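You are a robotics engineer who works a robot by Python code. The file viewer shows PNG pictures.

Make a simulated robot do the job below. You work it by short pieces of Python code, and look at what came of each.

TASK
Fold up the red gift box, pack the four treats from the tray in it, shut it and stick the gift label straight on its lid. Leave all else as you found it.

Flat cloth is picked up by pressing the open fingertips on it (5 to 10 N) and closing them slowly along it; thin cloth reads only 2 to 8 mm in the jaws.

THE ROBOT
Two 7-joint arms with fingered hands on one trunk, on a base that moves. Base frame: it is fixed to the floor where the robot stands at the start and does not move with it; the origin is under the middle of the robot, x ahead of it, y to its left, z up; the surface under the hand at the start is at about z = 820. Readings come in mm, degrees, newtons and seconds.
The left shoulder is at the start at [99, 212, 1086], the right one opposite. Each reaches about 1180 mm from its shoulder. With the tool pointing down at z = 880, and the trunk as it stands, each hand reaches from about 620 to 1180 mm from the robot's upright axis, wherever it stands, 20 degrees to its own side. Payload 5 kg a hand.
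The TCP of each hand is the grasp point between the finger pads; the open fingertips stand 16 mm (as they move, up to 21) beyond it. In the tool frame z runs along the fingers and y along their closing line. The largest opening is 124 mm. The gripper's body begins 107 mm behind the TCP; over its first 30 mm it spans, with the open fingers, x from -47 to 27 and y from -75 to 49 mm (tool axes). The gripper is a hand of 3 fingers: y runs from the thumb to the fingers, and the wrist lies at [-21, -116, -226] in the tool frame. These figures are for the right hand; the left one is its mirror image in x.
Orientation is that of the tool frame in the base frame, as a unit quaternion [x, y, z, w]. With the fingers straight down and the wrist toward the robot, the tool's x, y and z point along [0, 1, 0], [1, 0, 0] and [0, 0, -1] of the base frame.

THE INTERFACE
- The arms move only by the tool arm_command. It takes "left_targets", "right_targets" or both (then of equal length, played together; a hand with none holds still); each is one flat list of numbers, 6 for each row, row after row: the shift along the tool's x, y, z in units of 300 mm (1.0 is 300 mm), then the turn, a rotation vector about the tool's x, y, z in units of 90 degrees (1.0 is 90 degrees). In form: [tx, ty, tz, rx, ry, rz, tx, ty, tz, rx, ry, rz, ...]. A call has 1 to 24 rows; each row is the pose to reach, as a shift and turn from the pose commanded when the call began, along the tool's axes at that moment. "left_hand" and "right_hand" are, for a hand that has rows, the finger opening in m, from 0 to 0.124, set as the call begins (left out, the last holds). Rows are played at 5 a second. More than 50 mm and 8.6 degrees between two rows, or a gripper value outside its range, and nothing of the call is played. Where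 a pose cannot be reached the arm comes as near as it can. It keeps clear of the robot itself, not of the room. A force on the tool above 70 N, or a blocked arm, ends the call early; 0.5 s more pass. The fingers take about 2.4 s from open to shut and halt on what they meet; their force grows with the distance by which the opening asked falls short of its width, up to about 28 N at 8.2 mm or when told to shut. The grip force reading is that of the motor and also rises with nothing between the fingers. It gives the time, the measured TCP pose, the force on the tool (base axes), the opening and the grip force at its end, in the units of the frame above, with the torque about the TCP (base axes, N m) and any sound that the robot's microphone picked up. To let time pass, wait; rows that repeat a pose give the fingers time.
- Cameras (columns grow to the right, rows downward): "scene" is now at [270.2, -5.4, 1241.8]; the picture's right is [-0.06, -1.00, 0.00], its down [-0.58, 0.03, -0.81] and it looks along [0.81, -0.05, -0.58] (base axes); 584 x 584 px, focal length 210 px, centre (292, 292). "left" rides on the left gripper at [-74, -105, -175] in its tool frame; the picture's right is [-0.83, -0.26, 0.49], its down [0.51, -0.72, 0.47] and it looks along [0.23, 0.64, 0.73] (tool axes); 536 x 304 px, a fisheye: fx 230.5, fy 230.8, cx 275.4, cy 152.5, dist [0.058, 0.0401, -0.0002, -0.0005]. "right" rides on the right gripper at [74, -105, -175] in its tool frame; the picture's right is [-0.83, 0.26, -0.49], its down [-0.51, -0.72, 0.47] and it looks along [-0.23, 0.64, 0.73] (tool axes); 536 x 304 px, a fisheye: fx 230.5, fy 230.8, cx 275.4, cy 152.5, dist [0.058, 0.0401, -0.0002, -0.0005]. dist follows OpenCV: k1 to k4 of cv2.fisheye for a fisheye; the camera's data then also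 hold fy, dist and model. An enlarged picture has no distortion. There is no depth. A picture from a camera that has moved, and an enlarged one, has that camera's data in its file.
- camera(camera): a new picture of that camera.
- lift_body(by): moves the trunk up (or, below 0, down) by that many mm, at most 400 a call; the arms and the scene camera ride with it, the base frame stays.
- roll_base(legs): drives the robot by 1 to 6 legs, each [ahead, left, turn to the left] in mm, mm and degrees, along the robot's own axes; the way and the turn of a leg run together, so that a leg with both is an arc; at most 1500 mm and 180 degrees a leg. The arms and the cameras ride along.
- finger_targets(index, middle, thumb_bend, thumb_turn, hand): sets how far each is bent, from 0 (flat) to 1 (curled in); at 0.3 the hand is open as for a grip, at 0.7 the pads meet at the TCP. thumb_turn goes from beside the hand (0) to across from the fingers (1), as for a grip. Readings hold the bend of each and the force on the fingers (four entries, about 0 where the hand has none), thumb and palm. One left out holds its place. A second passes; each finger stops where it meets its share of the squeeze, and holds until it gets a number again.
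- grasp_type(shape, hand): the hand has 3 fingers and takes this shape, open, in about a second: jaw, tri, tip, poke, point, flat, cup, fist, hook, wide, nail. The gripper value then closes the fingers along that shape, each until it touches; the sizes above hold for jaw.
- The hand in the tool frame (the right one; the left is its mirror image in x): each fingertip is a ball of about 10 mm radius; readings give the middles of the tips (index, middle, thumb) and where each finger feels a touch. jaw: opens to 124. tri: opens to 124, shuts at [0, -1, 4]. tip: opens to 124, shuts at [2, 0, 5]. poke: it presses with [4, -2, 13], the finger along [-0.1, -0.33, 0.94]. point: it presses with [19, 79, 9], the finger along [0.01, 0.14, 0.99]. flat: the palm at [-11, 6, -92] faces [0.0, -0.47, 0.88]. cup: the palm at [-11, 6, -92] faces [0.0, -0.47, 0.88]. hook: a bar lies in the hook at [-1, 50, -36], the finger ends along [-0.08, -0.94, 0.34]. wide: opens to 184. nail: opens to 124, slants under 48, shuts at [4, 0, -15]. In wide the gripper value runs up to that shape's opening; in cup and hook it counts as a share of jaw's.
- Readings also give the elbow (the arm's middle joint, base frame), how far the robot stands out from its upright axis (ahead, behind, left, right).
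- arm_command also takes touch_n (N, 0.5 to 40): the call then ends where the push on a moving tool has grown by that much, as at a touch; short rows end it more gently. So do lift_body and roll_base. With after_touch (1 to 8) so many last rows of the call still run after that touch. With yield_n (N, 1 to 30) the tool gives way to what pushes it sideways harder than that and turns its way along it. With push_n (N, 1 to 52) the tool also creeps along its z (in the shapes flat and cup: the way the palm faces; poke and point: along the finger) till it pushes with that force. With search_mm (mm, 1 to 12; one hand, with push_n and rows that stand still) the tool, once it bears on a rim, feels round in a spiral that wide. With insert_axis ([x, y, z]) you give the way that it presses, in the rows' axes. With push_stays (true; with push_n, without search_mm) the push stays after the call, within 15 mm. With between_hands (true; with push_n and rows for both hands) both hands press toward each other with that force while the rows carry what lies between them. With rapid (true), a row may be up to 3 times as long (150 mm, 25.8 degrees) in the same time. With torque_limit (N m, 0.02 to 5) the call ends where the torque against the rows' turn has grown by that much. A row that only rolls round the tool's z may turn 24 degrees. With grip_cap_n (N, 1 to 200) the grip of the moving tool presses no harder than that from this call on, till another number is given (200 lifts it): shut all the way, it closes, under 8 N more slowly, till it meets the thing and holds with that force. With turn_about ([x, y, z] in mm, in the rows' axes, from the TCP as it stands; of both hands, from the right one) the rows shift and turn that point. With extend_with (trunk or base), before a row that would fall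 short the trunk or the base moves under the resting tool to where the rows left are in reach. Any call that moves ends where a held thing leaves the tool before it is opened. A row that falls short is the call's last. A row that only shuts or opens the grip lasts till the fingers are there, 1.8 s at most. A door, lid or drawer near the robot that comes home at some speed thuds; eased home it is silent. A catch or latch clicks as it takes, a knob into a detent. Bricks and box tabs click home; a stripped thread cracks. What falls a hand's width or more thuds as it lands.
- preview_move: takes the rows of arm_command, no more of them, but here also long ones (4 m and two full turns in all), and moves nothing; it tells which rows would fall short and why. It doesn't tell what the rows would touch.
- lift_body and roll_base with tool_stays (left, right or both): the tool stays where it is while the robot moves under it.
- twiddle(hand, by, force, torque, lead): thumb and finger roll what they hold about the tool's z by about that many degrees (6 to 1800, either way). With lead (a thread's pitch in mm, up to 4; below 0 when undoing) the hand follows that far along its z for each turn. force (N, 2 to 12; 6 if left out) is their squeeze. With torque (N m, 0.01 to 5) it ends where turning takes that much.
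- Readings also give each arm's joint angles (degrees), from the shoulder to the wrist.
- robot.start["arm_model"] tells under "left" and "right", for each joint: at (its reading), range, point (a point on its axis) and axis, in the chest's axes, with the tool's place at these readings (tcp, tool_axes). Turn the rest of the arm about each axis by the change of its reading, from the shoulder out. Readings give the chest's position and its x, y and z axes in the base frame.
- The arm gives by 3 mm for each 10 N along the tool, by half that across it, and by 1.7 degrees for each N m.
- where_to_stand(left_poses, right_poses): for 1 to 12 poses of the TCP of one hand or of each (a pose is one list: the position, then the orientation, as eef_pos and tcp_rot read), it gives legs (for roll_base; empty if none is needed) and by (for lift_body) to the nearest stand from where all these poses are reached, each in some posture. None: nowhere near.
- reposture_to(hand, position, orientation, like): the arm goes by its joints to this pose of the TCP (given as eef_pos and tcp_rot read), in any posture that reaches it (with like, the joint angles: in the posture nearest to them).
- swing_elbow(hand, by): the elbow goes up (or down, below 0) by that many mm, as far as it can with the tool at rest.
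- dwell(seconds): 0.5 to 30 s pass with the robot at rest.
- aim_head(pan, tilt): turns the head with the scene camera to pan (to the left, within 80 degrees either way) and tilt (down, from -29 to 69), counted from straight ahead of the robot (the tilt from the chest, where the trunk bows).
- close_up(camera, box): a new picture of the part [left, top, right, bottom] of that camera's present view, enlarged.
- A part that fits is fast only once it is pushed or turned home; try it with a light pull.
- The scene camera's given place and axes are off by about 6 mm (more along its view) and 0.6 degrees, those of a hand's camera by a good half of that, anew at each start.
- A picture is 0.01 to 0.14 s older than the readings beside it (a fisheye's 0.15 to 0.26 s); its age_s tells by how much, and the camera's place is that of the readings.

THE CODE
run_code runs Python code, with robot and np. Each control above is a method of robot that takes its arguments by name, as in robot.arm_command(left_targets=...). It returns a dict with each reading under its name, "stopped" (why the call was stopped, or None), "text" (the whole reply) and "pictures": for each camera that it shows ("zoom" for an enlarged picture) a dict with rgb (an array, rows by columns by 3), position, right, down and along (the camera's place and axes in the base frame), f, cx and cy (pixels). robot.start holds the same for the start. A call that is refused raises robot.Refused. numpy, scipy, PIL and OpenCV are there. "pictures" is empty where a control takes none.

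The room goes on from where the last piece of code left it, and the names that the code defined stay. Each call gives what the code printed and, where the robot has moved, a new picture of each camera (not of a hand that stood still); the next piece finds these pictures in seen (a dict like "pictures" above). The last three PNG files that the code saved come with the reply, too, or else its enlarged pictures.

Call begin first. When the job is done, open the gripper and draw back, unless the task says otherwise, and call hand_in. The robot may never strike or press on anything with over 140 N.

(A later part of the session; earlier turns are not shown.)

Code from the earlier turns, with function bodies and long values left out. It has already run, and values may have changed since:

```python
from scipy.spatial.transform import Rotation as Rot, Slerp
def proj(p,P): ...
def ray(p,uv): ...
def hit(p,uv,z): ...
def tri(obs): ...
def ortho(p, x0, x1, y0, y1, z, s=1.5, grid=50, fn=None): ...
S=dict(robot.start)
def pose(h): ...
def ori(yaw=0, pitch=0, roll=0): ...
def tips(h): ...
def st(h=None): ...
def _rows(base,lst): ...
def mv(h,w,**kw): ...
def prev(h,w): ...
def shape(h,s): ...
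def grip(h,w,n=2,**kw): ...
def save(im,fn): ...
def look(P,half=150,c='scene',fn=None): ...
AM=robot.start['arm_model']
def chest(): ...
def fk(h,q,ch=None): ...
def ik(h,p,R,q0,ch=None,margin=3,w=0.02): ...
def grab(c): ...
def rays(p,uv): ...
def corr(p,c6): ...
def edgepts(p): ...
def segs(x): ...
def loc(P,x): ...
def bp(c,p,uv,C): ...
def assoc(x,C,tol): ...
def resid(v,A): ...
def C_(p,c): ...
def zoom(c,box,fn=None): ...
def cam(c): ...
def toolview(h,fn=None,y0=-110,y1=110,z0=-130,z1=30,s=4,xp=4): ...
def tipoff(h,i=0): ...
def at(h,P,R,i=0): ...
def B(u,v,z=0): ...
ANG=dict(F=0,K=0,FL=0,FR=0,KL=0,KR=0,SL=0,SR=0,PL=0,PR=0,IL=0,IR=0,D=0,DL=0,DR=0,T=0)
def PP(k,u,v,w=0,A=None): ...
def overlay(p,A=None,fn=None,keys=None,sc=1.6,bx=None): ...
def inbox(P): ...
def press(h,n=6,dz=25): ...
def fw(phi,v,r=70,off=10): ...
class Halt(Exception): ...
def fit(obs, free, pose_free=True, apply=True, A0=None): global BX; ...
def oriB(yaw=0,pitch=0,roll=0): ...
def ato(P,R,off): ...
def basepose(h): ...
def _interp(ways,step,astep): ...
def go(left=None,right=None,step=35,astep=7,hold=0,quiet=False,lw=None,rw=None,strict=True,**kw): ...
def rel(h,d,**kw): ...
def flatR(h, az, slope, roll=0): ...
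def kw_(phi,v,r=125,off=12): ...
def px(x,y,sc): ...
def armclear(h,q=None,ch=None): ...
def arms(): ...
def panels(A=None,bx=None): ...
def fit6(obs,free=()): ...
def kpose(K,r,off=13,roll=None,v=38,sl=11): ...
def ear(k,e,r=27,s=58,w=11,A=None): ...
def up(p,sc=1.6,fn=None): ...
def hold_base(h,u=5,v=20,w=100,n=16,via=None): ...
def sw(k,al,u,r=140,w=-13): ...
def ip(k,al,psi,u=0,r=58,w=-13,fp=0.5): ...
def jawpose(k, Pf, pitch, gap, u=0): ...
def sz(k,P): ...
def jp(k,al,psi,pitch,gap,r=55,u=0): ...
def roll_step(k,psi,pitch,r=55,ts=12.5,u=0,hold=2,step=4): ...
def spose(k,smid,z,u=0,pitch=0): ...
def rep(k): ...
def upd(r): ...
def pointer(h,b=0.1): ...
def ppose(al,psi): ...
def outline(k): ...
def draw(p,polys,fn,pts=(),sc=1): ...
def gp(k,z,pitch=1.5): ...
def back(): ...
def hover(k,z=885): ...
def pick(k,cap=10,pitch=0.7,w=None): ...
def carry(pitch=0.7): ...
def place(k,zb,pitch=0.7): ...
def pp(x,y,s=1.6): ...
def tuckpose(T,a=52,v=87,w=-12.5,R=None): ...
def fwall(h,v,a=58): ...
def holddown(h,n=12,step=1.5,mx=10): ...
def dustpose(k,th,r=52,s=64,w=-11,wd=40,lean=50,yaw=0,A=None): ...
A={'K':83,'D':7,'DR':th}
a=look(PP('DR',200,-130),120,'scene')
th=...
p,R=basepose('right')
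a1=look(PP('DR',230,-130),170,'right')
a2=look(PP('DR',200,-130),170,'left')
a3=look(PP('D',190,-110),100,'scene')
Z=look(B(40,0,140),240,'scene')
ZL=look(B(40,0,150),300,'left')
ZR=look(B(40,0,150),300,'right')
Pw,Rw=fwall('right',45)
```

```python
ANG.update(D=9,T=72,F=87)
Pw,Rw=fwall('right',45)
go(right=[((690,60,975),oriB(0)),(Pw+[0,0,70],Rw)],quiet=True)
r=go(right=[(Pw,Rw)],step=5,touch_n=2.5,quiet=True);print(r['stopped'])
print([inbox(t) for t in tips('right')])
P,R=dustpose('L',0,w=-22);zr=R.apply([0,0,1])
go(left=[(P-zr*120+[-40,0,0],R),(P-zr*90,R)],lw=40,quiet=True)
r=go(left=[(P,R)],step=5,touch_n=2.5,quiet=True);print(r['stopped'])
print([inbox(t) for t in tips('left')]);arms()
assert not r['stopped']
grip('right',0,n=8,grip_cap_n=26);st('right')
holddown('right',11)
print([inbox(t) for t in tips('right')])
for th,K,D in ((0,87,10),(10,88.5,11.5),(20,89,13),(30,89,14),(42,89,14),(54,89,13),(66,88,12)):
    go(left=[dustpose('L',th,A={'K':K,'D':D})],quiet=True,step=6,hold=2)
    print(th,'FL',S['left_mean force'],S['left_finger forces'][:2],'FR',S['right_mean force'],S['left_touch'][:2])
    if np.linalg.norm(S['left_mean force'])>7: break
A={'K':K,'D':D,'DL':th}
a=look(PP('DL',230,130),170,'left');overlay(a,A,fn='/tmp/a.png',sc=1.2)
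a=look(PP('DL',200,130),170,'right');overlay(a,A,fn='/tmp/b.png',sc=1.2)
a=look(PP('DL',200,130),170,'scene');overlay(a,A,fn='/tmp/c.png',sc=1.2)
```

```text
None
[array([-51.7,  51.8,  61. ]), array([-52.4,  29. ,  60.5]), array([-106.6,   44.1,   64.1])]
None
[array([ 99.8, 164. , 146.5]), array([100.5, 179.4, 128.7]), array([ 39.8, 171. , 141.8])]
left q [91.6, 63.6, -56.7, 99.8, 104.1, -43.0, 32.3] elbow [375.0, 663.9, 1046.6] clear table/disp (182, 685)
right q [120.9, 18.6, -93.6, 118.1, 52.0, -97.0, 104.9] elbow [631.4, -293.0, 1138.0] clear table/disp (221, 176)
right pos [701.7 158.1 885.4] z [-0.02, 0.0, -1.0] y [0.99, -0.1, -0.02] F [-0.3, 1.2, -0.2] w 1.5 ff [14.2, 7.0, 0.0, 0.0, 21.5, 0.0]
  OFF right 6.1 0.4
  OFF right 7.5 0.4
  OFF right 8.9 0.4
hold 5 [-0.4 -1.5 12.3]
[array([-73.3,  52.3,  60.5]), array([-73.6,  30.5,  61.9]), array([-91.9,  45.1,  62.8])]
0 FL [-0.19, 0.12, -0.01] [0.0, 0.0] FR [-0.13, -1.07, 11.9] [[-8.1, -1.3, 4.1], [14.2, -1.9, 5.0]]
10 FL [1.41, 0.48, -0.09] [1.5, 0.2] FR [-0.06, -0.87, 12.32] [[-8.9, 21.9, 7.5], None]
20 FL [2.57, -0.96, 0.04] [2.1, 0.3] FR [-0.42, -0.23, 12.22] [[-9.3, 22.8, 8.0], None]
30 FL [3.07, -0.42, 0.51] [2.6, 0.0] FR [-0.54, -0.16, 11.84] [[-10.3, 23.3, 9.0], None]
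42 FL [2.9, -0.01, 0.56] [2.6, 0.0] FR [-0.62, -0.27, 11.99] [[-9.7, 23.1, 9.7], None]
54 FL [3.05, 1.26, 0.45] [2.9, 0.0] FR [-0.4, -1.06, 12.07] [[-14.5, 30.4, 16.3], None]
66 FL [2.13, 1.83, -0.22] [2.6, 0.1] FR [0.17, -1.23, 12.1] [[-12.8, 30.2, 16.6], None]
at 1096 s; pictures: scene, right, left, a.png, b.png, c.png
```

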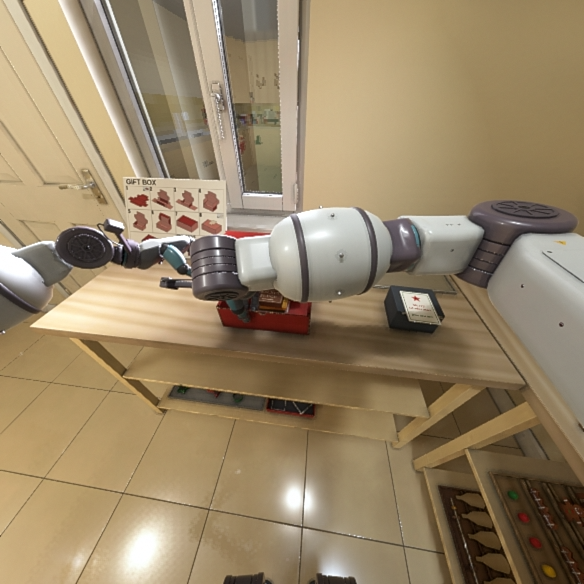

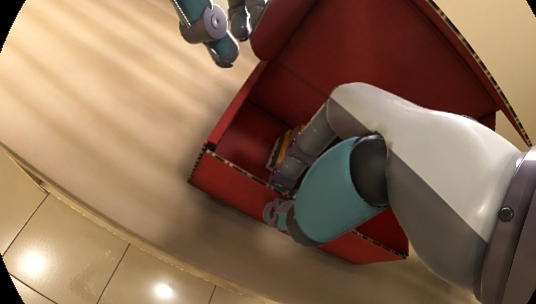

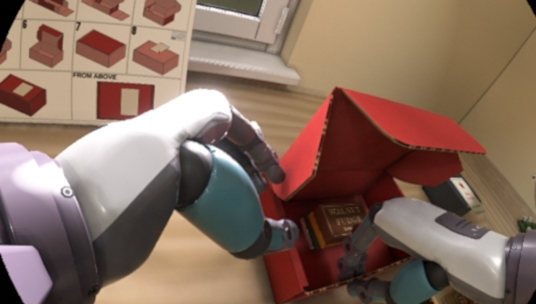

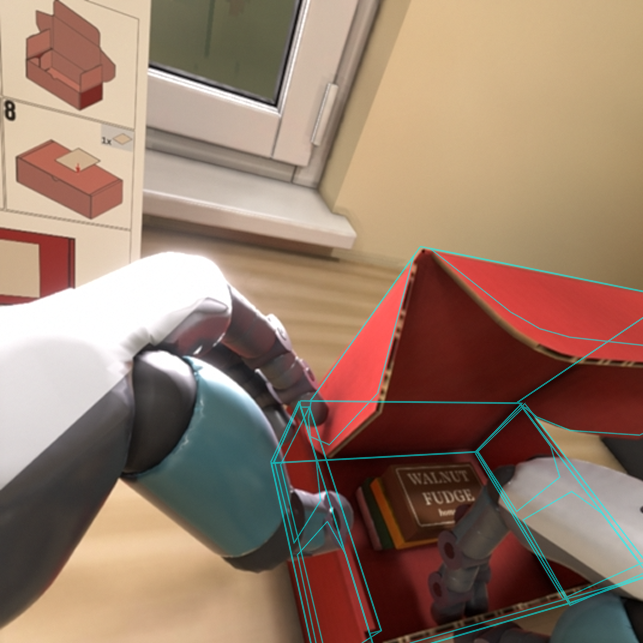

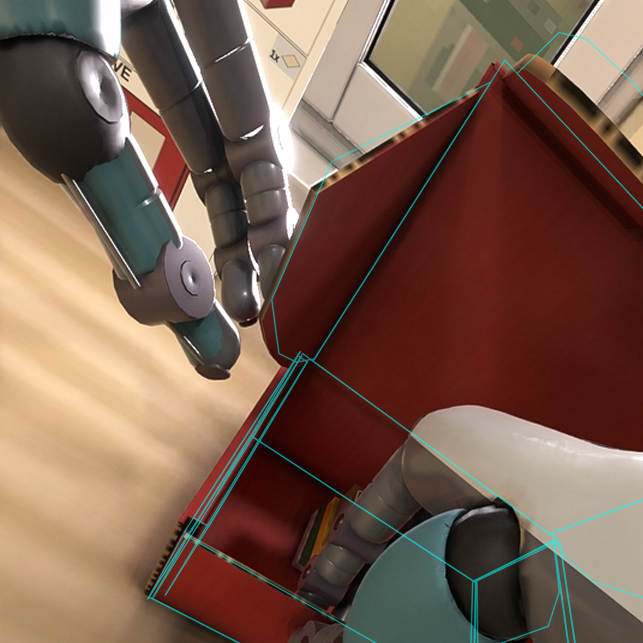

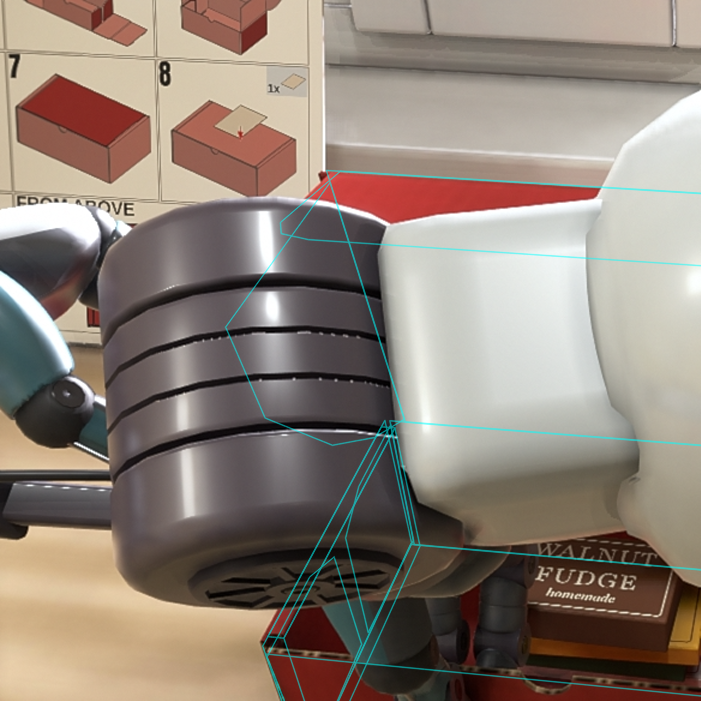

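```python
for th,K,D in ((76,86,10),(84,85,9),(92,85,8),(100,85,8)):
    go(left=[dustpose('L',th,w=-12.5,A={'K':K,'D':D})],quiet=True,step=6,hold=2)
    print(th,'FL',S['left_mean force'],S['left_finger forces'],'FR',S['right_mean force'])
    if np.linalg.norm(S['left_mean force'])>7: raise Halt('force')
A={'K':87,'D':9,'DL':th}
a=look(PP('DL',230,130),170,'left');overlay(a,A,fn='/tmp/a.png',sc=1.2)
a=look(PP('DL',200,130),170,'right');overlay(a,A,fn='/tmp/b.png',sc=1.2)
for th in (92,82,72,60):
    go(left=[dustpose('L',th,w=-12.5,A={'K':86,'D':8})],quiet=True,step=6,hold=2)
    print(th,'FL',S['left_mean force'],S['left_finger forces'][:2])
p,R=basepose('left')
go(left=[(p-R.apply([0,0,90]),R)],quiet=True)
a=look(PP('DL',200,130),170,'right');overlay(a,{'K':87,'D':9,'DL':68},fn='/tmp/c.png',sc=1.2)
```

```text
76 FL [0.86, 2.79, 0.0] [2.6, 0.0, 0.0, 0.0, 0.0, 0.0] FR [0.48, -1.04, 11.82]
84 FL [-0.22, 2.32, -0.11] [2.3, 0.0, 0.1, 0.1, 0.1, 0.0] FR [0.37, -1.18, 11.89]
92 FL [0.69, 1.95, -0.26] [1.6, 0.0, 0.1, 0.0, 0.0, 0.0] FR [-0.32, -2.2, 11.45]
100 FL [0.33, 1.98, 0.51] [1.6, 0.0, 0.0, 0.0, 0.0, 0.1] FR [-0.52, -0.65, 11.54]
92 FL [0.11, 1.3, -0.01] [1.4, 0.0]
82 FL [-0.26, 0.56, 0.25] [0.7, 0.0]
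72 FL [0.06, 0.08, 0.19] [0.1, 0.0]
60 FL [-0.03, -0.17, 0.1] [0.1, 0.1]
at 1106 s; pictures: scene, left, a.png, b.png, c.png
```

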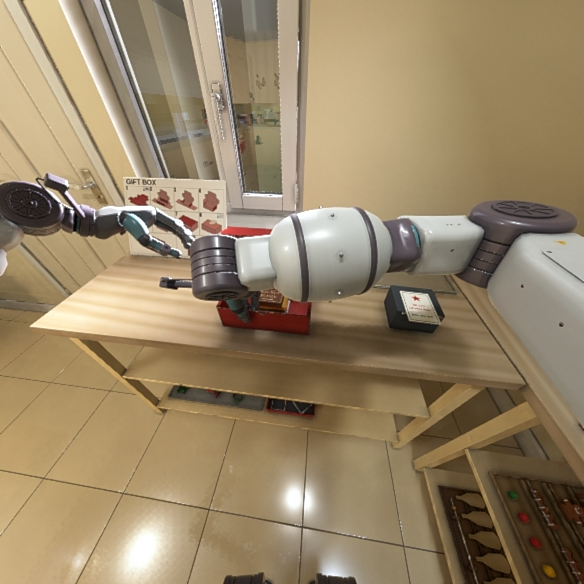

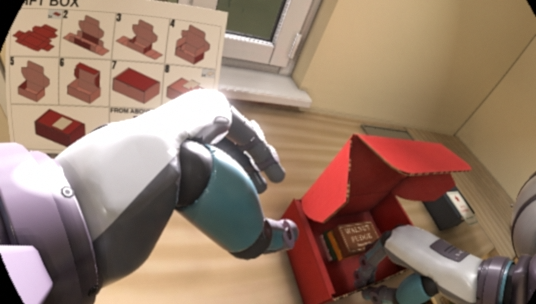

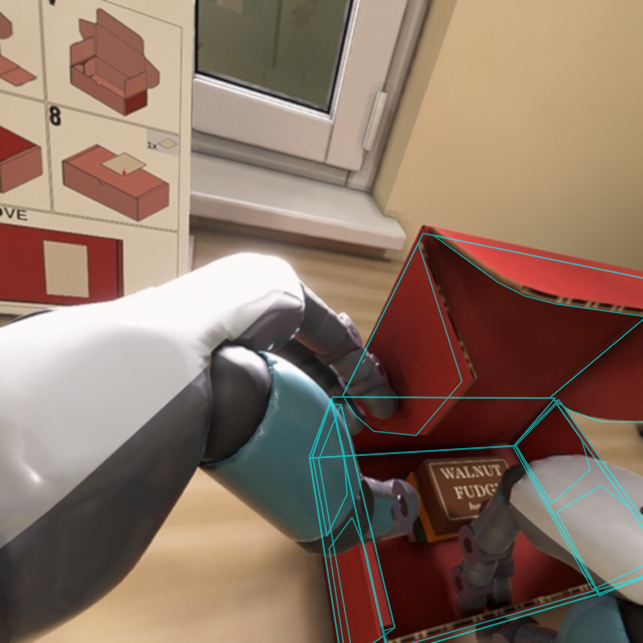

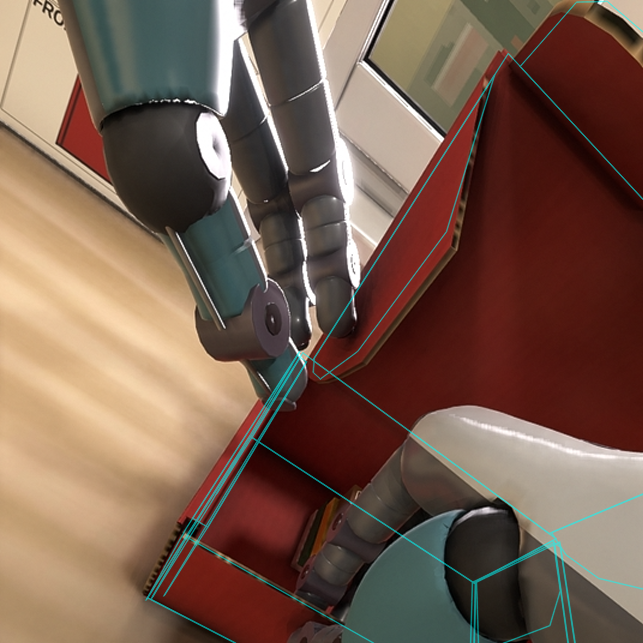

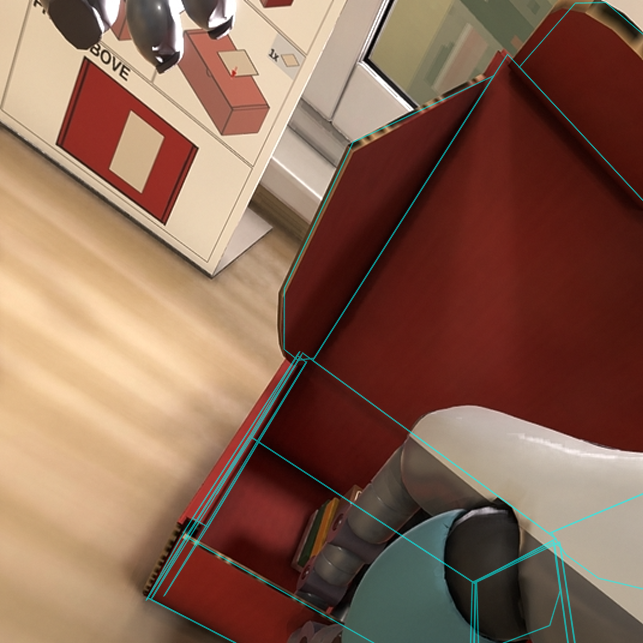

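```python
ANG.update(DL=70,K=86,D=9)
rel('right',(0,0,8),quiet=True,hold=1)
grip('right',30,n=4)
rel('right',(0,0,80),quiet=True,step=15)
go(right=[((685,30,985),oriB(0)),((700,-170,1020),ori(35))],quiet=True)
go(left=[((720,380,1030),ori(-35))],quiet=True)
Z=look(B(40,0,140),220,'scene');up(Z,1.6,'/tmp/a.png')
ZL=look(B(40,0,150),280,'left');up(ZL,1.6,'/tmp/b.png')
ZR=look(B(40,0,150),280,'right');up(ZR,1.6,'/tmp/c.png')
```

```text
at 1116 s; pictures: scene, right, left, a.png, b.png, c.png
```

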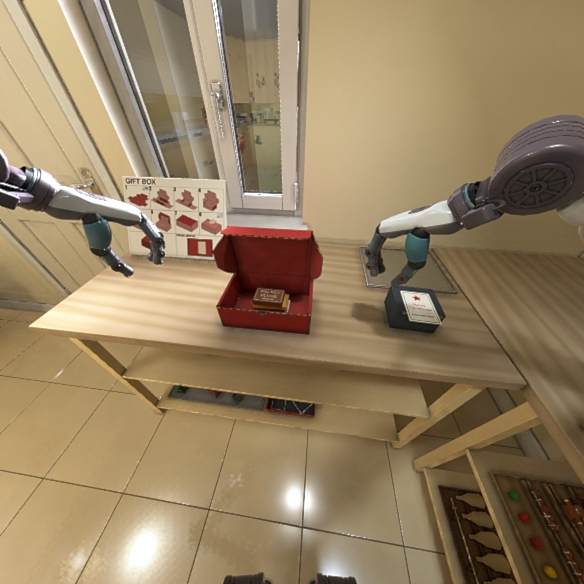

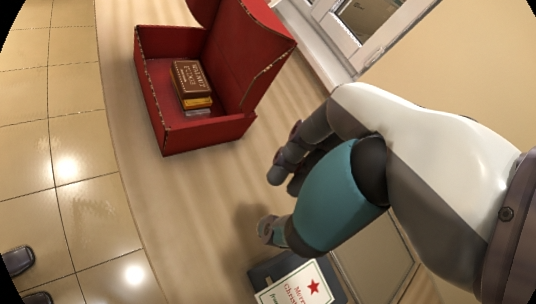

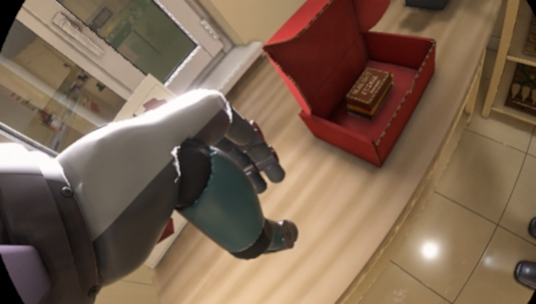

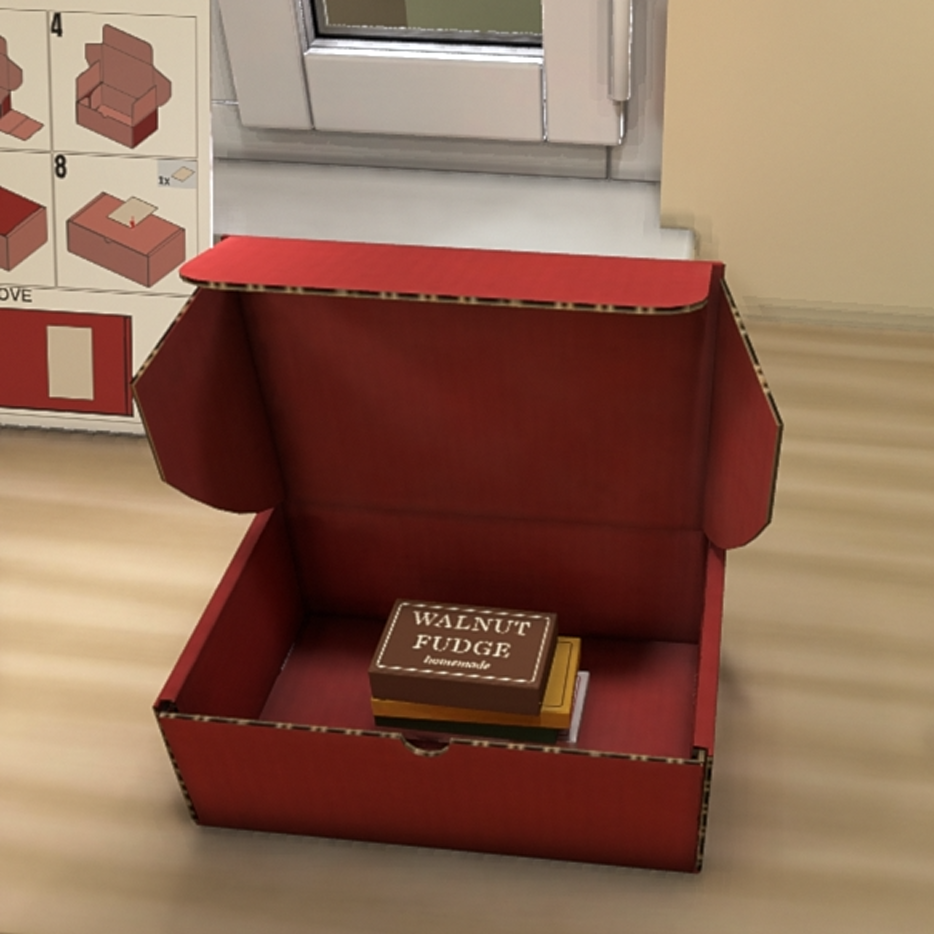

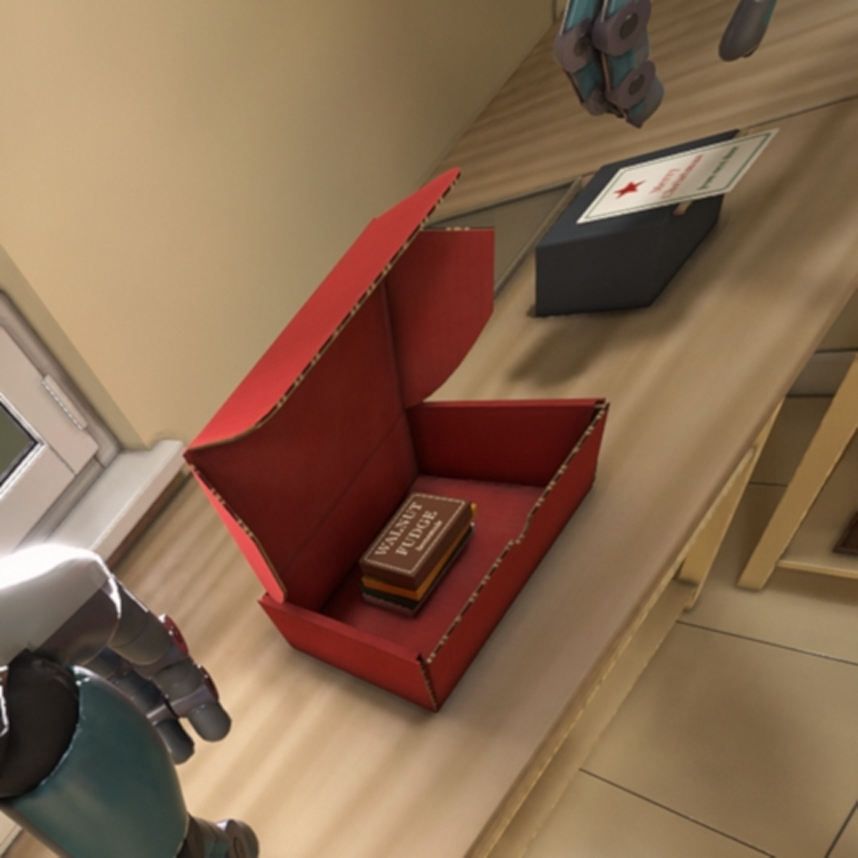

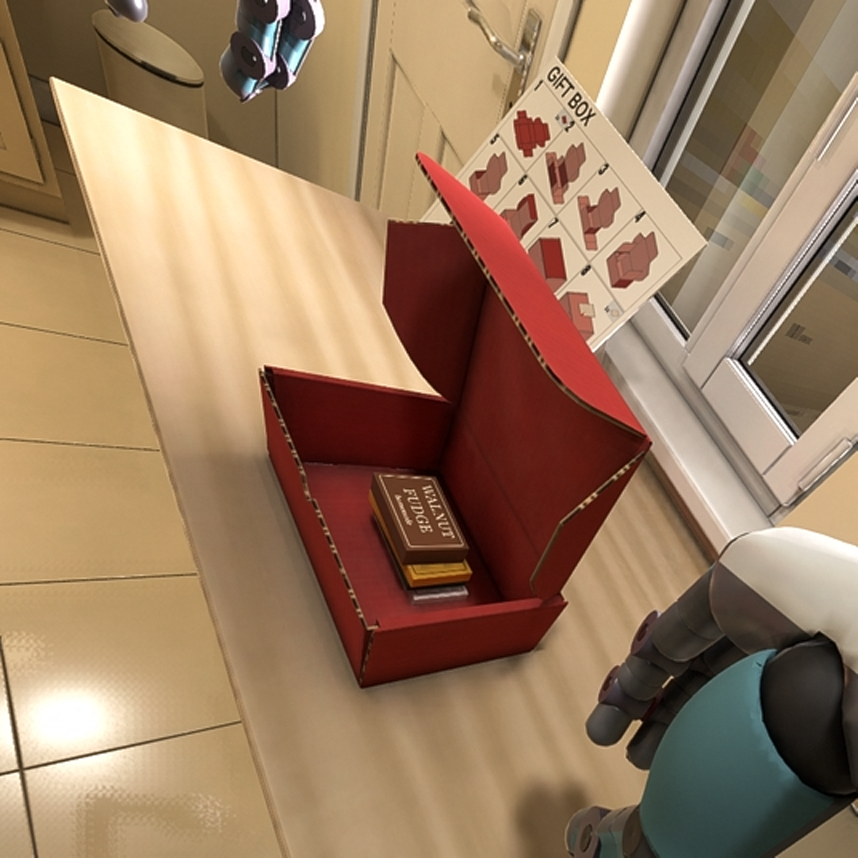

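```python
obs=[(Z,1.6,[('F',-159.5,119,160,713),('F',-159.5,-119,705,762),('B',-79,121,198,824),('B',-79,-121,699,872),('D',313,-111,724,264),('D',313,111,222,237),('DL',281,183,133,384),('DR',281,-183,782,425),('DL',228,183,163,478),('DR',228,-183,771,520),('T',387,-88,672,309),('T',387,88,200,283)]),
(ZL,1.6,[('F',-159.5,-119,608,405),('F',-159.5,119,425,663),('B',-79,122,436,712),('B',79,122,295,648),('DR',281,-183,494,229),('D',313,111,185,455),('D',313,-111,375,219),('T',387,-88,457,175)]),
(ZR,1.6,[('F',-159.5,119,261,372),('F',-159.5,-119,368,628),('B',-79,-122,362,686),('B',79,-122,533,650),('D',313,-111,651,441),('DL',281,183,388,221),('DL',228,183,384,303),('DR',281,-183,561,521),('DR',228,-183,531,586),('T',387,88,418,157)])]
fit(obs,['F','K','D','T','DL','DR'])
def strad(k,A=None,vi=83,lift=0,a=10,al=35,be=30,w=55,T=None):
    sg=1 if k=='L' else -1
    M=panels(A)[0]['D'];es=M[:3,0];ev=M[:3,1];ed=M[:3,2]
    T=np.radians(T or ANG['T']);t=es*np.cos(T)+ed*np.sin(T);n2=es*np.sin(T)-ed*np.cos(T)
    C=(M@[312,sg*vi,0,1])[:3]
    I=C+a*t+12.5*n2+lift*es
    al=np.radians(al);be=np.radians(be)
    y=np.cos(be)*(np.cos(al)*es-np.sin(al)*ed)-sg*np.sin(be)*ev
    x=-sg*(np.sin(al)*es+np.cos(al)*ed)
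    R=Rot.from_matrix(np.c_[x,y,np.cross(x,y)])
    return (I-R.apply([-9*sg,w/2+10,5]),R)
def inpan(k,P,A=None): return (np.linalg.inv(panels(A)[0][k])@np.r_[P,1])[:3]
for k,h in (('R','right'),('L','left')):
    q=S[h+'_joint angles']
    for D in (9,35,60):
        P,R=strad(k,{'D':D});q,e,ea=ik(h,P,R,q)
        print(h,D,inbox(P),q,round(e,1),armclear(h,q),'thumb',inpan('D',P+R.apply([0,-38.5,3]),{'D':D}),'mid',inpan('D',P+R.apply([15*(1 if k=='L' else -1),37.5,5]),{'D':D}))
```

```text
BX [777.1 103.9  -5.9] {'F': 85.9, 'K': 90.6, 'D': 4.2, 'T': 70.5, 'DL': 70.2, 'DR': 65.8} res [1.4 1.5 0.2 0.9 1.1 1.1 0.8 0.3 1.8 1.2 5.4 1.7 2.6 3.5 2.4 4.3 0.8 1.5 1.  0.5 3.2 1.1 0.1 0.8 0.1 1.8 1.8 1.8 4.7 1.7]
right 9 [  39.4 -106.1  217.5] [ 71.8  36.3 -27.6  98.8 127.8 -51.6 -36.1] 0.0 (21, -3) thumb [ 268.9 -122.7   35.1] mid [313.4 -83.  -14.4]
right 35 [ -15.1 -106.1  187.5] [ 62.9  35.3 -21.3 107.7 124.3 -53.8 -59.3] 0.0 (12, -3) thumb [ 268.9 -122.7   35.1] mid [313.4 -83.  -14.4]
right 60 [ -49.9 -106.1  138.8] [ 54.1  32.9 -16.7 112.6 121.2 -58.4 -85.2] 0.0 (-4, -1) thumb [ 268.9 -122.7   35.1] mid [313.4 -83.  -14.4]
left 9 [ 39.4 106.1 217.5] [ 77.3  35.6 -21.9  79.6 136.9 -79.4 -42.6] 0.0 (64, 646) thumb [268.9 122.7  35.1] mid [313.4  83.  -14.4]
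left 35 [-15.1 106.1 187.5] [ 67.6  35.4 -13.3  89.5 135.4 -82.  -65. ] 0.0 (47, 647) thumb [268.9 122.7  35.1] mid [313.4  83.  -14.4]
left 60 [-49.9 106.1 138.8] [ 59.   33.1  -6.4  94.8 132.6 -87.4 -89.3] 0.0 (29, 643) thumb [268.9 122.7  35.1] mid [313.4  83.  -14.4]
at 1116 s; pictures: none, as the robot has not moved
```

```python
go(left=[strad('L',vi=190,lift=12)],right=[strad('R',vi=190,lift=12)],lw=55,rw=55,quiet=True)
arms()
go(left=[strad('L',vi=125,lift=9)],right=[strad('R',vi=125,lift=9)],quiet=True,step=12,hold=1)
arms()
for h in ('left','right'): print(h,[inpan('D',t).round(1) for t in tips(h)])
a=look(PP('D',290,110),130,'left');overlay(a,fn='/tmp/a.png',sc=1.2)
a=look(PP('D',290,-110),130,'right');overlay(a,fn='/tmp/b.png',sc=1.2)
a=look(PP('D',270,0),230,'scene');overlay(a,fn='/tmp/c.png',sc=1.4)
```

```text
left q [85.9, 43.6, -32.2, 66.7, 148.6, -86.8, -45.6] elbow [468.0, 566.7, 964.2] clear table/disp (108, 735)
right q [81.4, 54.3, -44.1, 94.8, 156.6, -51.0, -49.6] elbow [406.6, -546.9, 975.9] clear table/disp (81, 63)
left q [82.2, 40.0, -28.2, 73.7, 143.2, -80.9, -41.6] elbow [464.6, 542.7, 934.2] clear table/disp (89, 686)
right q [78.5, 46.5, -38.5, 96.8, 143.9, -48.2, -41.3] elbow [434.4, -508.4, 936.2] clear table/disp (38, 32)
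left [array([335.2, 126.3,   1.7]), array([321.3, 126.5, -17.6]), array([278.7, 165. ,  32.7])]
right [array([ 336.5, -125.9,    5.6]), array([ 323.6, -125.1,  -13.9]), array([ 279.5, -164.6,   34.7])]
at 1122 s; pictures: scene, right, left, a.png, b.png, c.png
```

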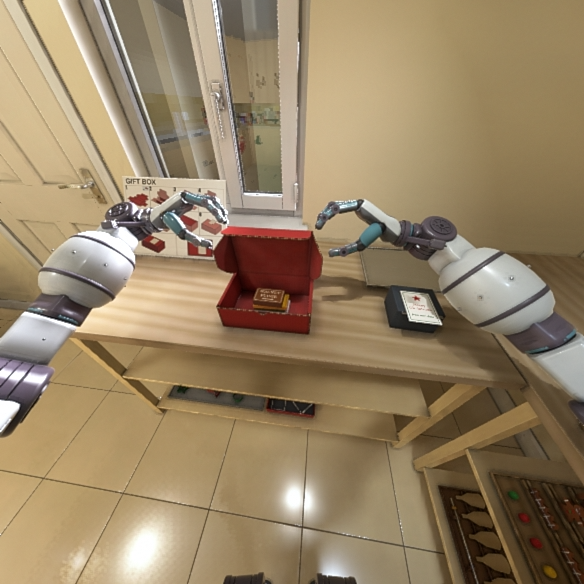

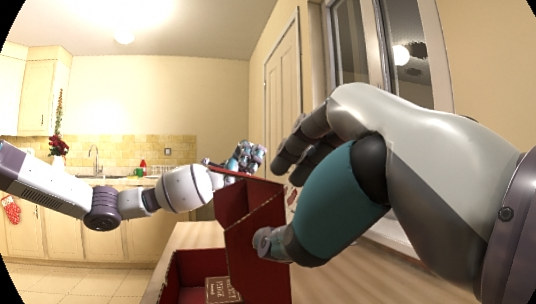

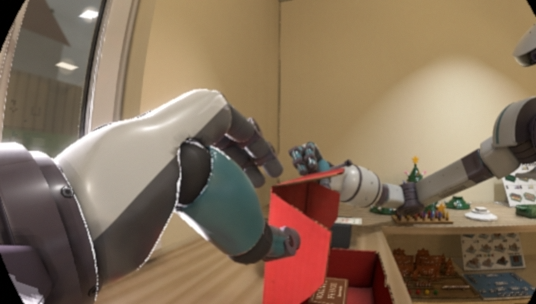

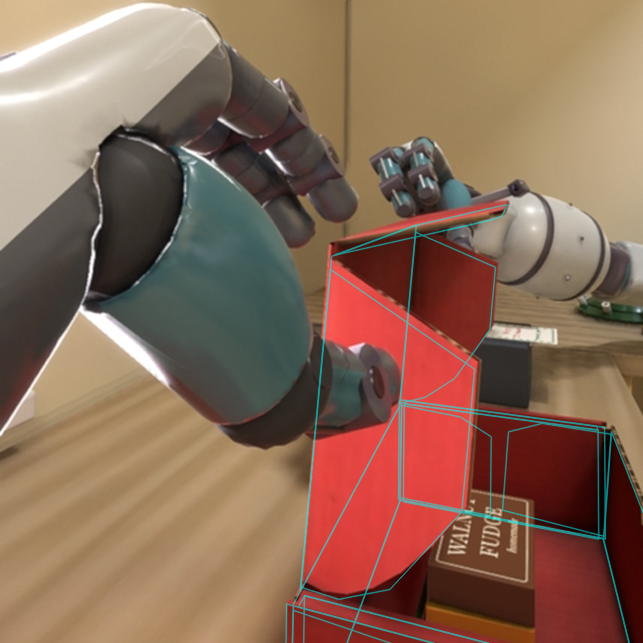

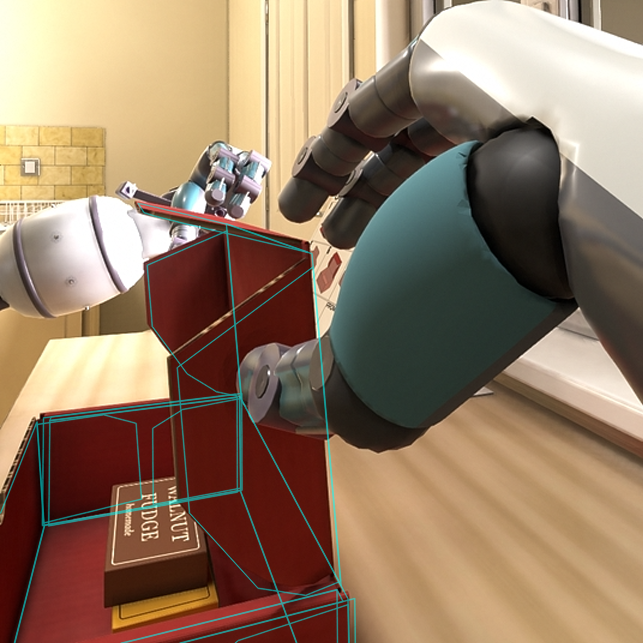

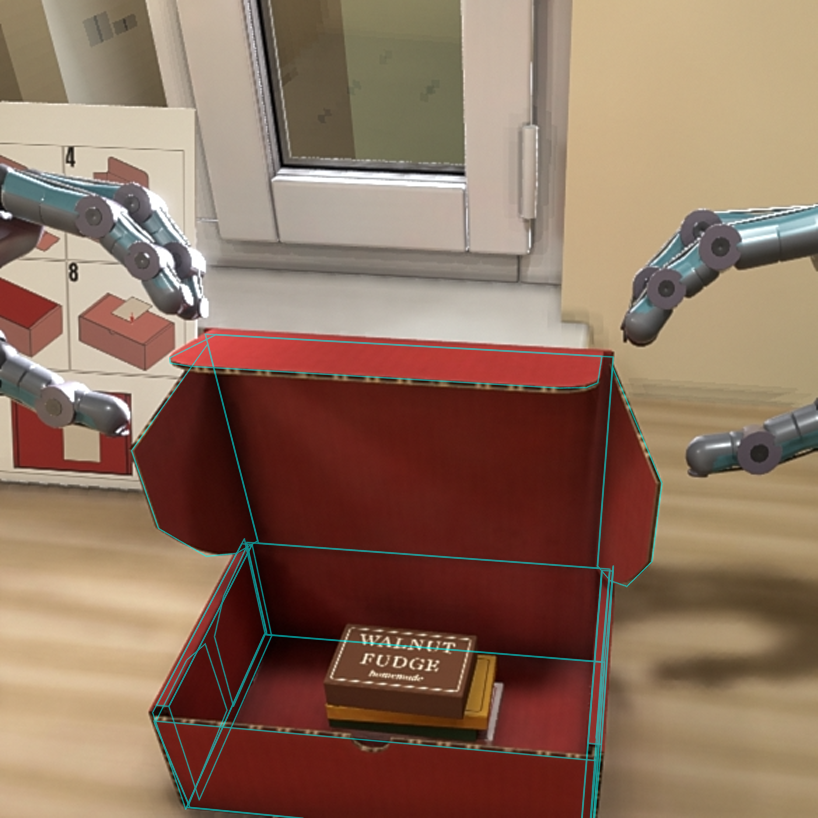

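```python
print(AM['right']['range'])
for h in ('right','left'):
    r=upd(robot.swing_elbow(hand=h,by=130));print(r['stopped'],[l for l in r['text'].split('\n') if 'elbow' in l.lower() or 'short' in l][:3])
arms()
for k,h in (('R','right'),('L','left')):
    q=S[h+'_joint angles']
    for D in (5,30,55):
        P,R=strad(k,{'D':D});q,e,ea=ik(h,P,R,q)
        print(h,D,q,round(e,1),armclear(h,q))
for h in ('left','right'): print(h,[inpan('D',t).round(1) for t in tips(h)])
```

```text
[[-66.0, 170.0], [-23.0, 147.0], [-147.0, 147.0], [2.0, 144.0], [-164.0, 164.0], [-115.0, 115.0], [-172.0, 172.0]]
None ['left_elbow: [470.5, 542.3, 932.8]', 'right_elbow: [440.3, -540.5, 1008.6]']
None ['left_elbow: [459.9, 594.3, 1014.1]', 'right_elbow: [440.3, -540.5, 1008.6]']
left q [93.9, 49.5, -54.5, 73.8, 163.2, -74.7, -54.0] elbow [459.9, 594.3, 1014.1] clear table/disp (132, 704)
right q [90.5, 53.4, -57.7, 96.7, 162.8, -43.2, -55.3] elbow [440.3, -540.5, 1008.6] clear table/disp (110, 65)
right 5 [ 90.4  49.7 -58.4  97.1 160.6 -39.8 -55.4] 0.0 (97, 49)
right 30 [ 80.9  51.7 -50.5 106.2 155.7 -39.3 -77.4] 0.0 (64, 36)
right 55 [  70.4   51.8  -43.8  111.9  150.   -41.3 -101.3] 0.0 (25, 17)
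left 5 [ 91.7  47.7 -52.9  77.6 161.  -70.6 -54.4] 0.0 (120, 662)
left 30 [ 82.3  51.9 -45.   87.9 159.8 -70.5 -78.1] 0.0 (103, 663)
left 55 [  72.    53.7  -37.9   94.1  157.2  -72.8 -103.7] 0.0 (74, 661)
left [array([335.4, 126. ,   1.9]), array([321.5, 126.2, -17.3]), array([278.7, 164.6,  32.9])]
right [array([ 336.2, -125.9,    5.6]), array([ 323.4, -125.2,  -14. ]), array([ 279.2, -164.5,   34.6])]
at 1124 s; pictures: scene
```

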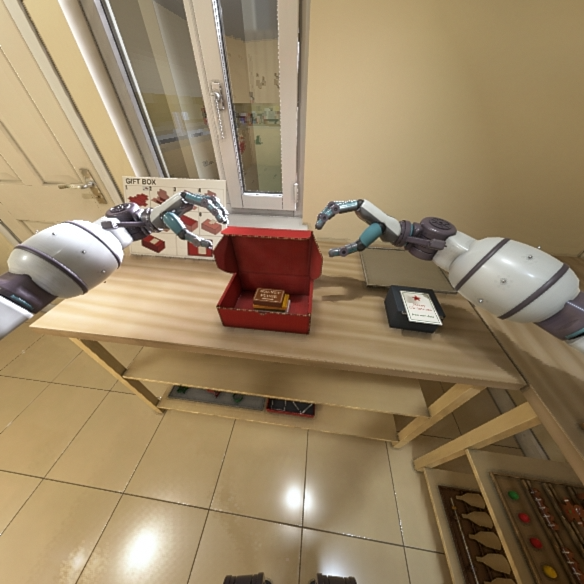

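```python
for be,w in ((42,67),(48,77)):
  vi=120.5-(w+20)*np.sin(np.radians(be))
  for k,h in (('R','right'),('L','left')):
    q=S[h+'_joint angles']
    for D in (5,30,55):
        P,R=strad(k,{'D':D},vi=vi,be=be,w=w);q,e,ea=ik(h,P,R,q)
        print(be,round(vi),h,D,q,round(e,1),armclear(h,q),inpan('D',P+R.apply([0,-w/2-11,3]),{'D':D}))
```

```text
42 62 right 5 [100.7  48.2 -66.4  93.5 152.5 -46.4 -45.9] 0.0 (143, 94) [ 269.5 -122.7   34.6]
42 62 right 30 [ 93.8  53.5 -61.5 107.1 145.2 -38.5 -64.2] 0.0 (124, 89) [ 269.5 -122.7   34.6]
42 62 right 55 [ 83.1  56.5 -56.1 116.7 138.1 -32.3 -86.6] 0.0 (90, 66) [ 269.5 -122.7   34.6]
42 62 left 5 [ 99.5  45.9 -58.9  74.9 154.1 -76.5 -50.4] 0.0 (159, 655) [269.5 122.7  34.6]
42 62 left 30 [ 90.5  53.5 -51.9  90.  151.7 -69.6 -72.2] 0.0 (148, 656) [269.5 122.7  34.6]
42 62 left 55 [ 78.3  58.7 -44.5 100.4 150.2 -64.5 -98.5] 0.0 (124, 653) [269.5 122.7  34.6]
48 48 right 5 [105.   46.6 -69.5  91.5 148.8 -50.2 -41.8] 0.0 (163, 115) [ 269.5 -122.6   34.6]
48 48 right 30 [100.   53.1 -66.5 107.1 139.3 -39.3 -57. ] 0.0 (151, 112) [ 269.5 -122.6   34.6]
48 48 right 55 [ 91.6  57.6 -64.1 118.7 129.3 -28.8 -75.7] 0.0 (125, 92) [ 269.5 -122.6   34.6]
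48 48 left 5 [102.8  44.5 -61.2  73.7 150.5 -79.5 -48.4] 0.0 (176, 647) [269.5 122.6  34.6]
48 48 left 30 [ 94.3  53.6 -54.7  91.2 147.  -69.6 -68.6] 0.0 (170, 648) [269.5 122.6  34.6]
48 48 left 55 [ 81.9  60.3 -47.7 103.5 145.3 -60.8 -94.1] 0.0 (147, 644) [269.5 122.6  34.6]
at 1124 s; pictures: none, as the robot has not moved
```

```python
def sp(k,tv=120.5,lift=0,A=None,**kw):
    return strad(k,A,vi=tv-65,lift=lift,be=45,w=72,**kw)
go(left=[sp('L',165,16)],right=[sp('R',165,16)],lw=72,rw=72,quiet=True,step=10,astep=4,hold=3)
arms()
def rep2():
    for h in ('left','right'): print('  ',h,'F',np.round(S.get(h+'_mean force',S[h+'_ft_force']),1),'ff',[S[h+'_finger forces'][i] for i in (0,1,4)],[inpan('D',t).round(0).tolist() for t in tips(h)])
rep2()
for tv in (142,133,126,121):
    go(left=[sp('L',tv,8)],right=[sp('R',tv,8)],quiet=True,step=5,hold=2);print(tv);rep2()
arms()
a=look(PP('D',270,110),130,'left');overlay(a,{'DL':95,'DR':95},fn='/tmp/a.png',sc=1.2)
a=look(PP('D',270,-110),130,'right');overlay(a,{'DL':95,'DR':95},fn='/tmp/b.png',sc=1.2)
a=look(PP('D',230,0),190,'scene');up(a,1.5,'/tmp/c.png')
```

```text
left q [99.7, 45.4, -54.0, 70.7, 149.9, -84.0, -46.5] elbow [496.4, 568.9, 1035.6] clear table/disp (170, 690)
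right q [99.3, 49.9, -61.1, 92.3, 148.5, -53.4, -40.5] elbow [473.5, -520.6, 1040.0] clear table/disp (142, 108)
   left F [ 0.3  0.2 -0.4] ff [0.1, 0.0, 0.1] [[343.0, 102.0, 7.0], [331.0, 101.0, -12.0], [287.0, 167.0, 37.0]]
   right F [-0.3 -0.  -0.2] ff [0.1, 0.0, 0.1] [[342.0, -102.0, 7.0], [327.0, -101.0, -14.0], [286.0, -166.0, 36.0]]
142
   left F [-0.2 -0.3  0.1] ff [0.1, 0.0, 0.1] [[332.0, 78.0, 3.0], [320.0, 77.0, -16.0], [276.0, 143.0, 33.0]]
   right F [-0.2  0.6 -0.6] ff [0.1, 0.0, 0.0] [[334.0, -77.0, 7.0], [319.0, -77.0, -14.0], [278.0, -142.0, 36.0]]
133
   left F [ 0.   0.4 -0.2] ff [0.0, 0.0, 0.4] [[334.0, 68.0, 6.0], [322.0, 67.0, -13.0], [278.0, 134.0, 35.0]]
   right F [-0.2 -0.3 -0.1] ff [0.0, 0.1, 0.3] [[334.0, -69.0, 6.0], [319.0, -69.0, -15.0], [277.0, -135.0, 34.0]]
126
   left F [0.1 1.3 0. ] ff [0.1, 0.1, 1.2] [[334.0, 64.0, 3.0], [321.0, 63.0, -16.0], [277.0, 129.0, 34.0]]
   right F [ 0.  -0.7  0.3] ff [0.1, 0.0, 0.9] [[335.0, -61.0, 5.0], [320.0, -61.0, -15.0], [279.0, -127.0, 35.0]]
121
   left F [-1.   1.6  0.4] ff [0.1, 0.0, 1.6] [[334.0, 58.0, 3.0], [322.0, 57.0, -15.0], [278.0, 124.0, 34.0]]
   right F [ 0.5 -1.4  0.3] ff [0.1, 0.0, 1.5] [[335.0, -56.0, 8.0], [320.0, -56.0, -13.0], [277.0, -122.0, 37.0]]
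left q [94.8, 41.4, -46.5, 74.2, 142.8, -81.5, -42.0] elbow [502.2, 542.8, 999.2] clear table/disp (146, 648)
right q [97.3, 45.3, -58.4, 92.3, 142.6, -51.5, -37.1] elbow [497.7, -490.7, 1018.8] clear table/disp (121, 89)
at 1131 s; pictures: scene, right, left, a.png, b.png, c.png
```

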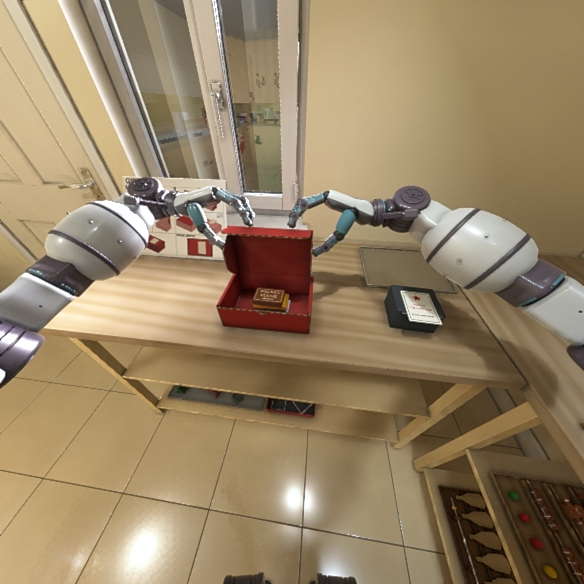

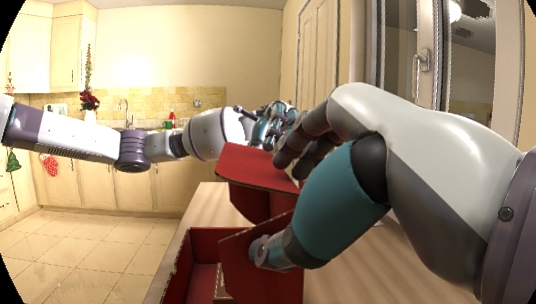

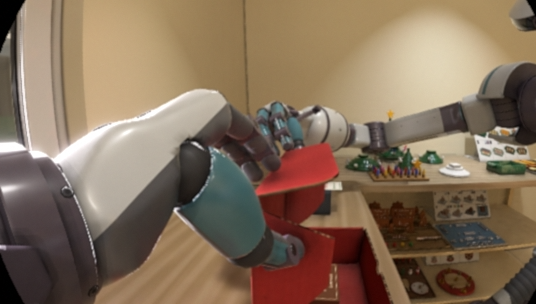

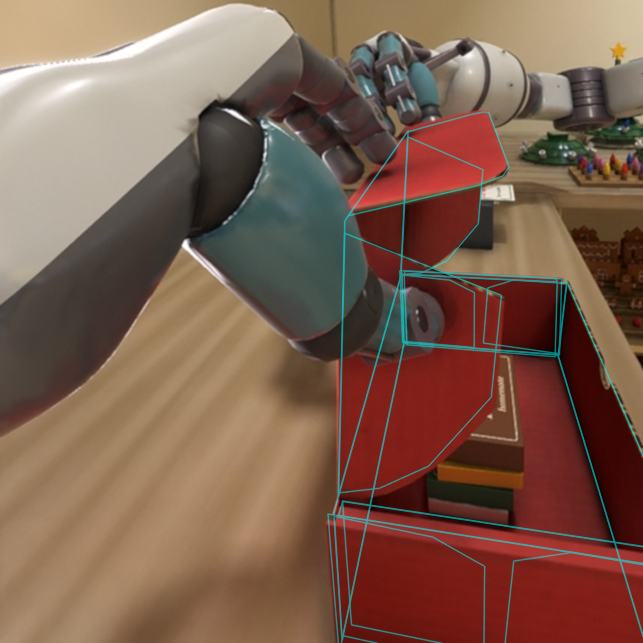

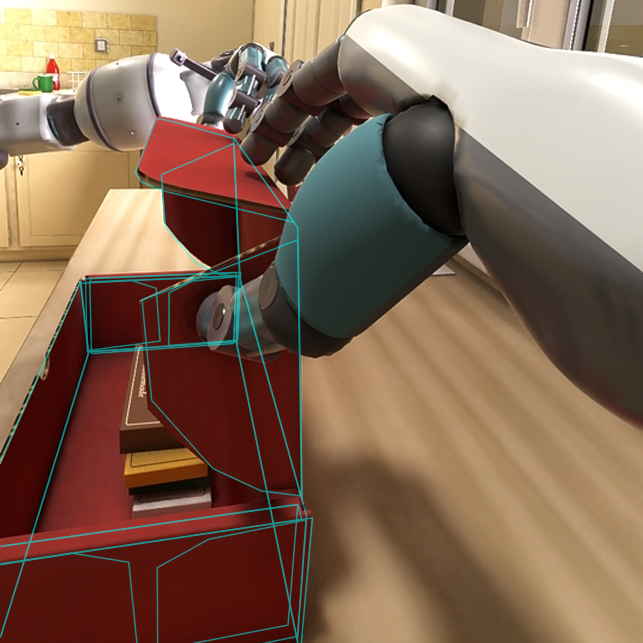

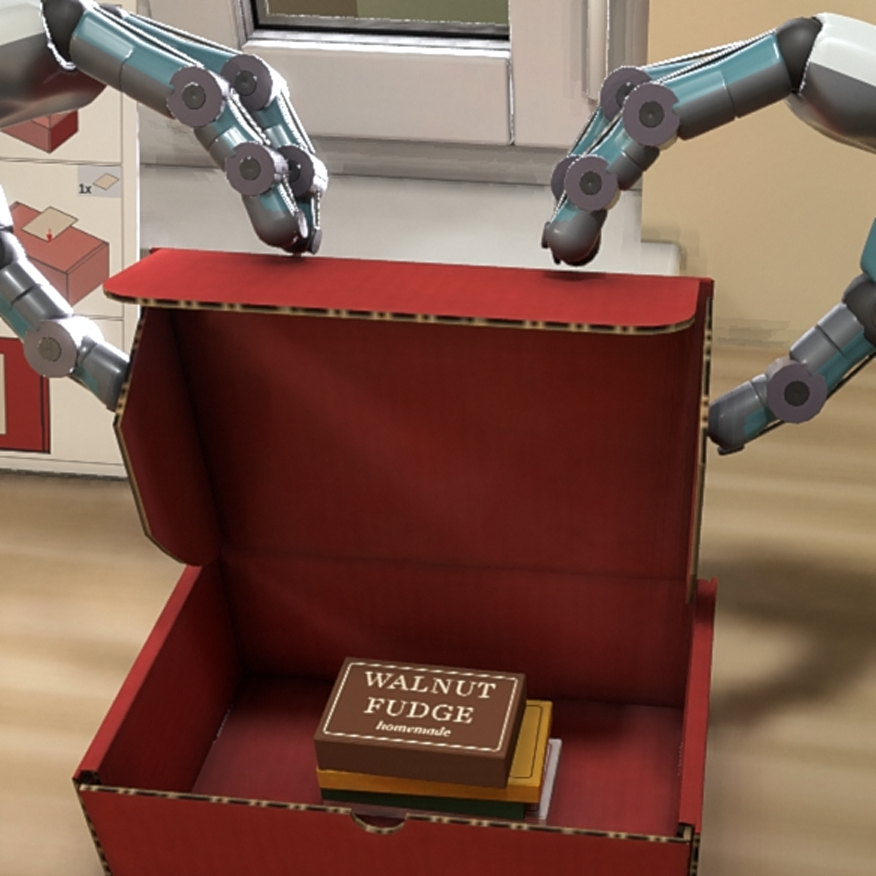

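```python
TV=115.5
go(left=[sp('L',TV,8)],right=[sp('R',TV,8)],quiet=True,step=5,hold=2);rep2()
LF={'L':8.0,'R':8.0}
def both(A=None,hold=2,**kw):
    return go(left=[sp('L',TV,LF['L'],A,**kw)],right=[sp('R',TV,LF['R'],A,**kw)],quiet=True,step=6,astep=4,hold=hold)
def ffing(h): return S[h+'_finger forces'][0]+S[h+'_finger forces'][1]
for i in range(9):
    ch=False
    for k,h in (('L','left'),('R','right')):
        if ffing(h)<3: LF[k]-=1.8;ch=True
    if not ch: break
    both()
print(LF);rep2()
a=look(PP('D',270,110),130,'left');overlay(a,{'DL':96,'DR':96},fn='/tmp/a.png',sc=1.2)
a=look(PP('D',270,-110),130,'right');overlay(a,{'DL':96,'DR':96},fn='/tmp/b.png',sc=1.2)
a=look(PP('D',230,0),190,'scene');overlay(a,{'DL':96,'DR':96},fn='/tmp/c.png',sc=1.5,keys=['D','DL','DR','T'])
```

```text
left F [0.2 2.1 0.4] ff [0.0, 0.0, 2.1] [[334.0, 53.0, 4.0], [322.0, 53.0, -14.0], [277.0, 119.0, 36.0]]
   right F [-0.4 -1.5 -0.2] ff [0.1, 0.1, 1.9] [[334.0, -52.0, 6.0], [319.0, -51.0, -15.0], [277.0, -118.0, 34.0]]
{'L': -4.6, 'R': -4.6}
   left F [-0.7  1.8  4.3] ff [4.0, 0.1, 1.3] [[325.0, 51.0, 4.0], [312.0, 52.0, -14.0], [268.0, 118.0, 35.0]]
   right F [-0.8 -1.7  3.8] ff [3.3, 0.2, 1.7] [[325.0, -50.0, 6.0], [311.0, -50.0, -15.0], [267.0, -117.0, 36.0]]
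at 1138 s; pictures: scene, right, left, a.png, b.png, c.png
```

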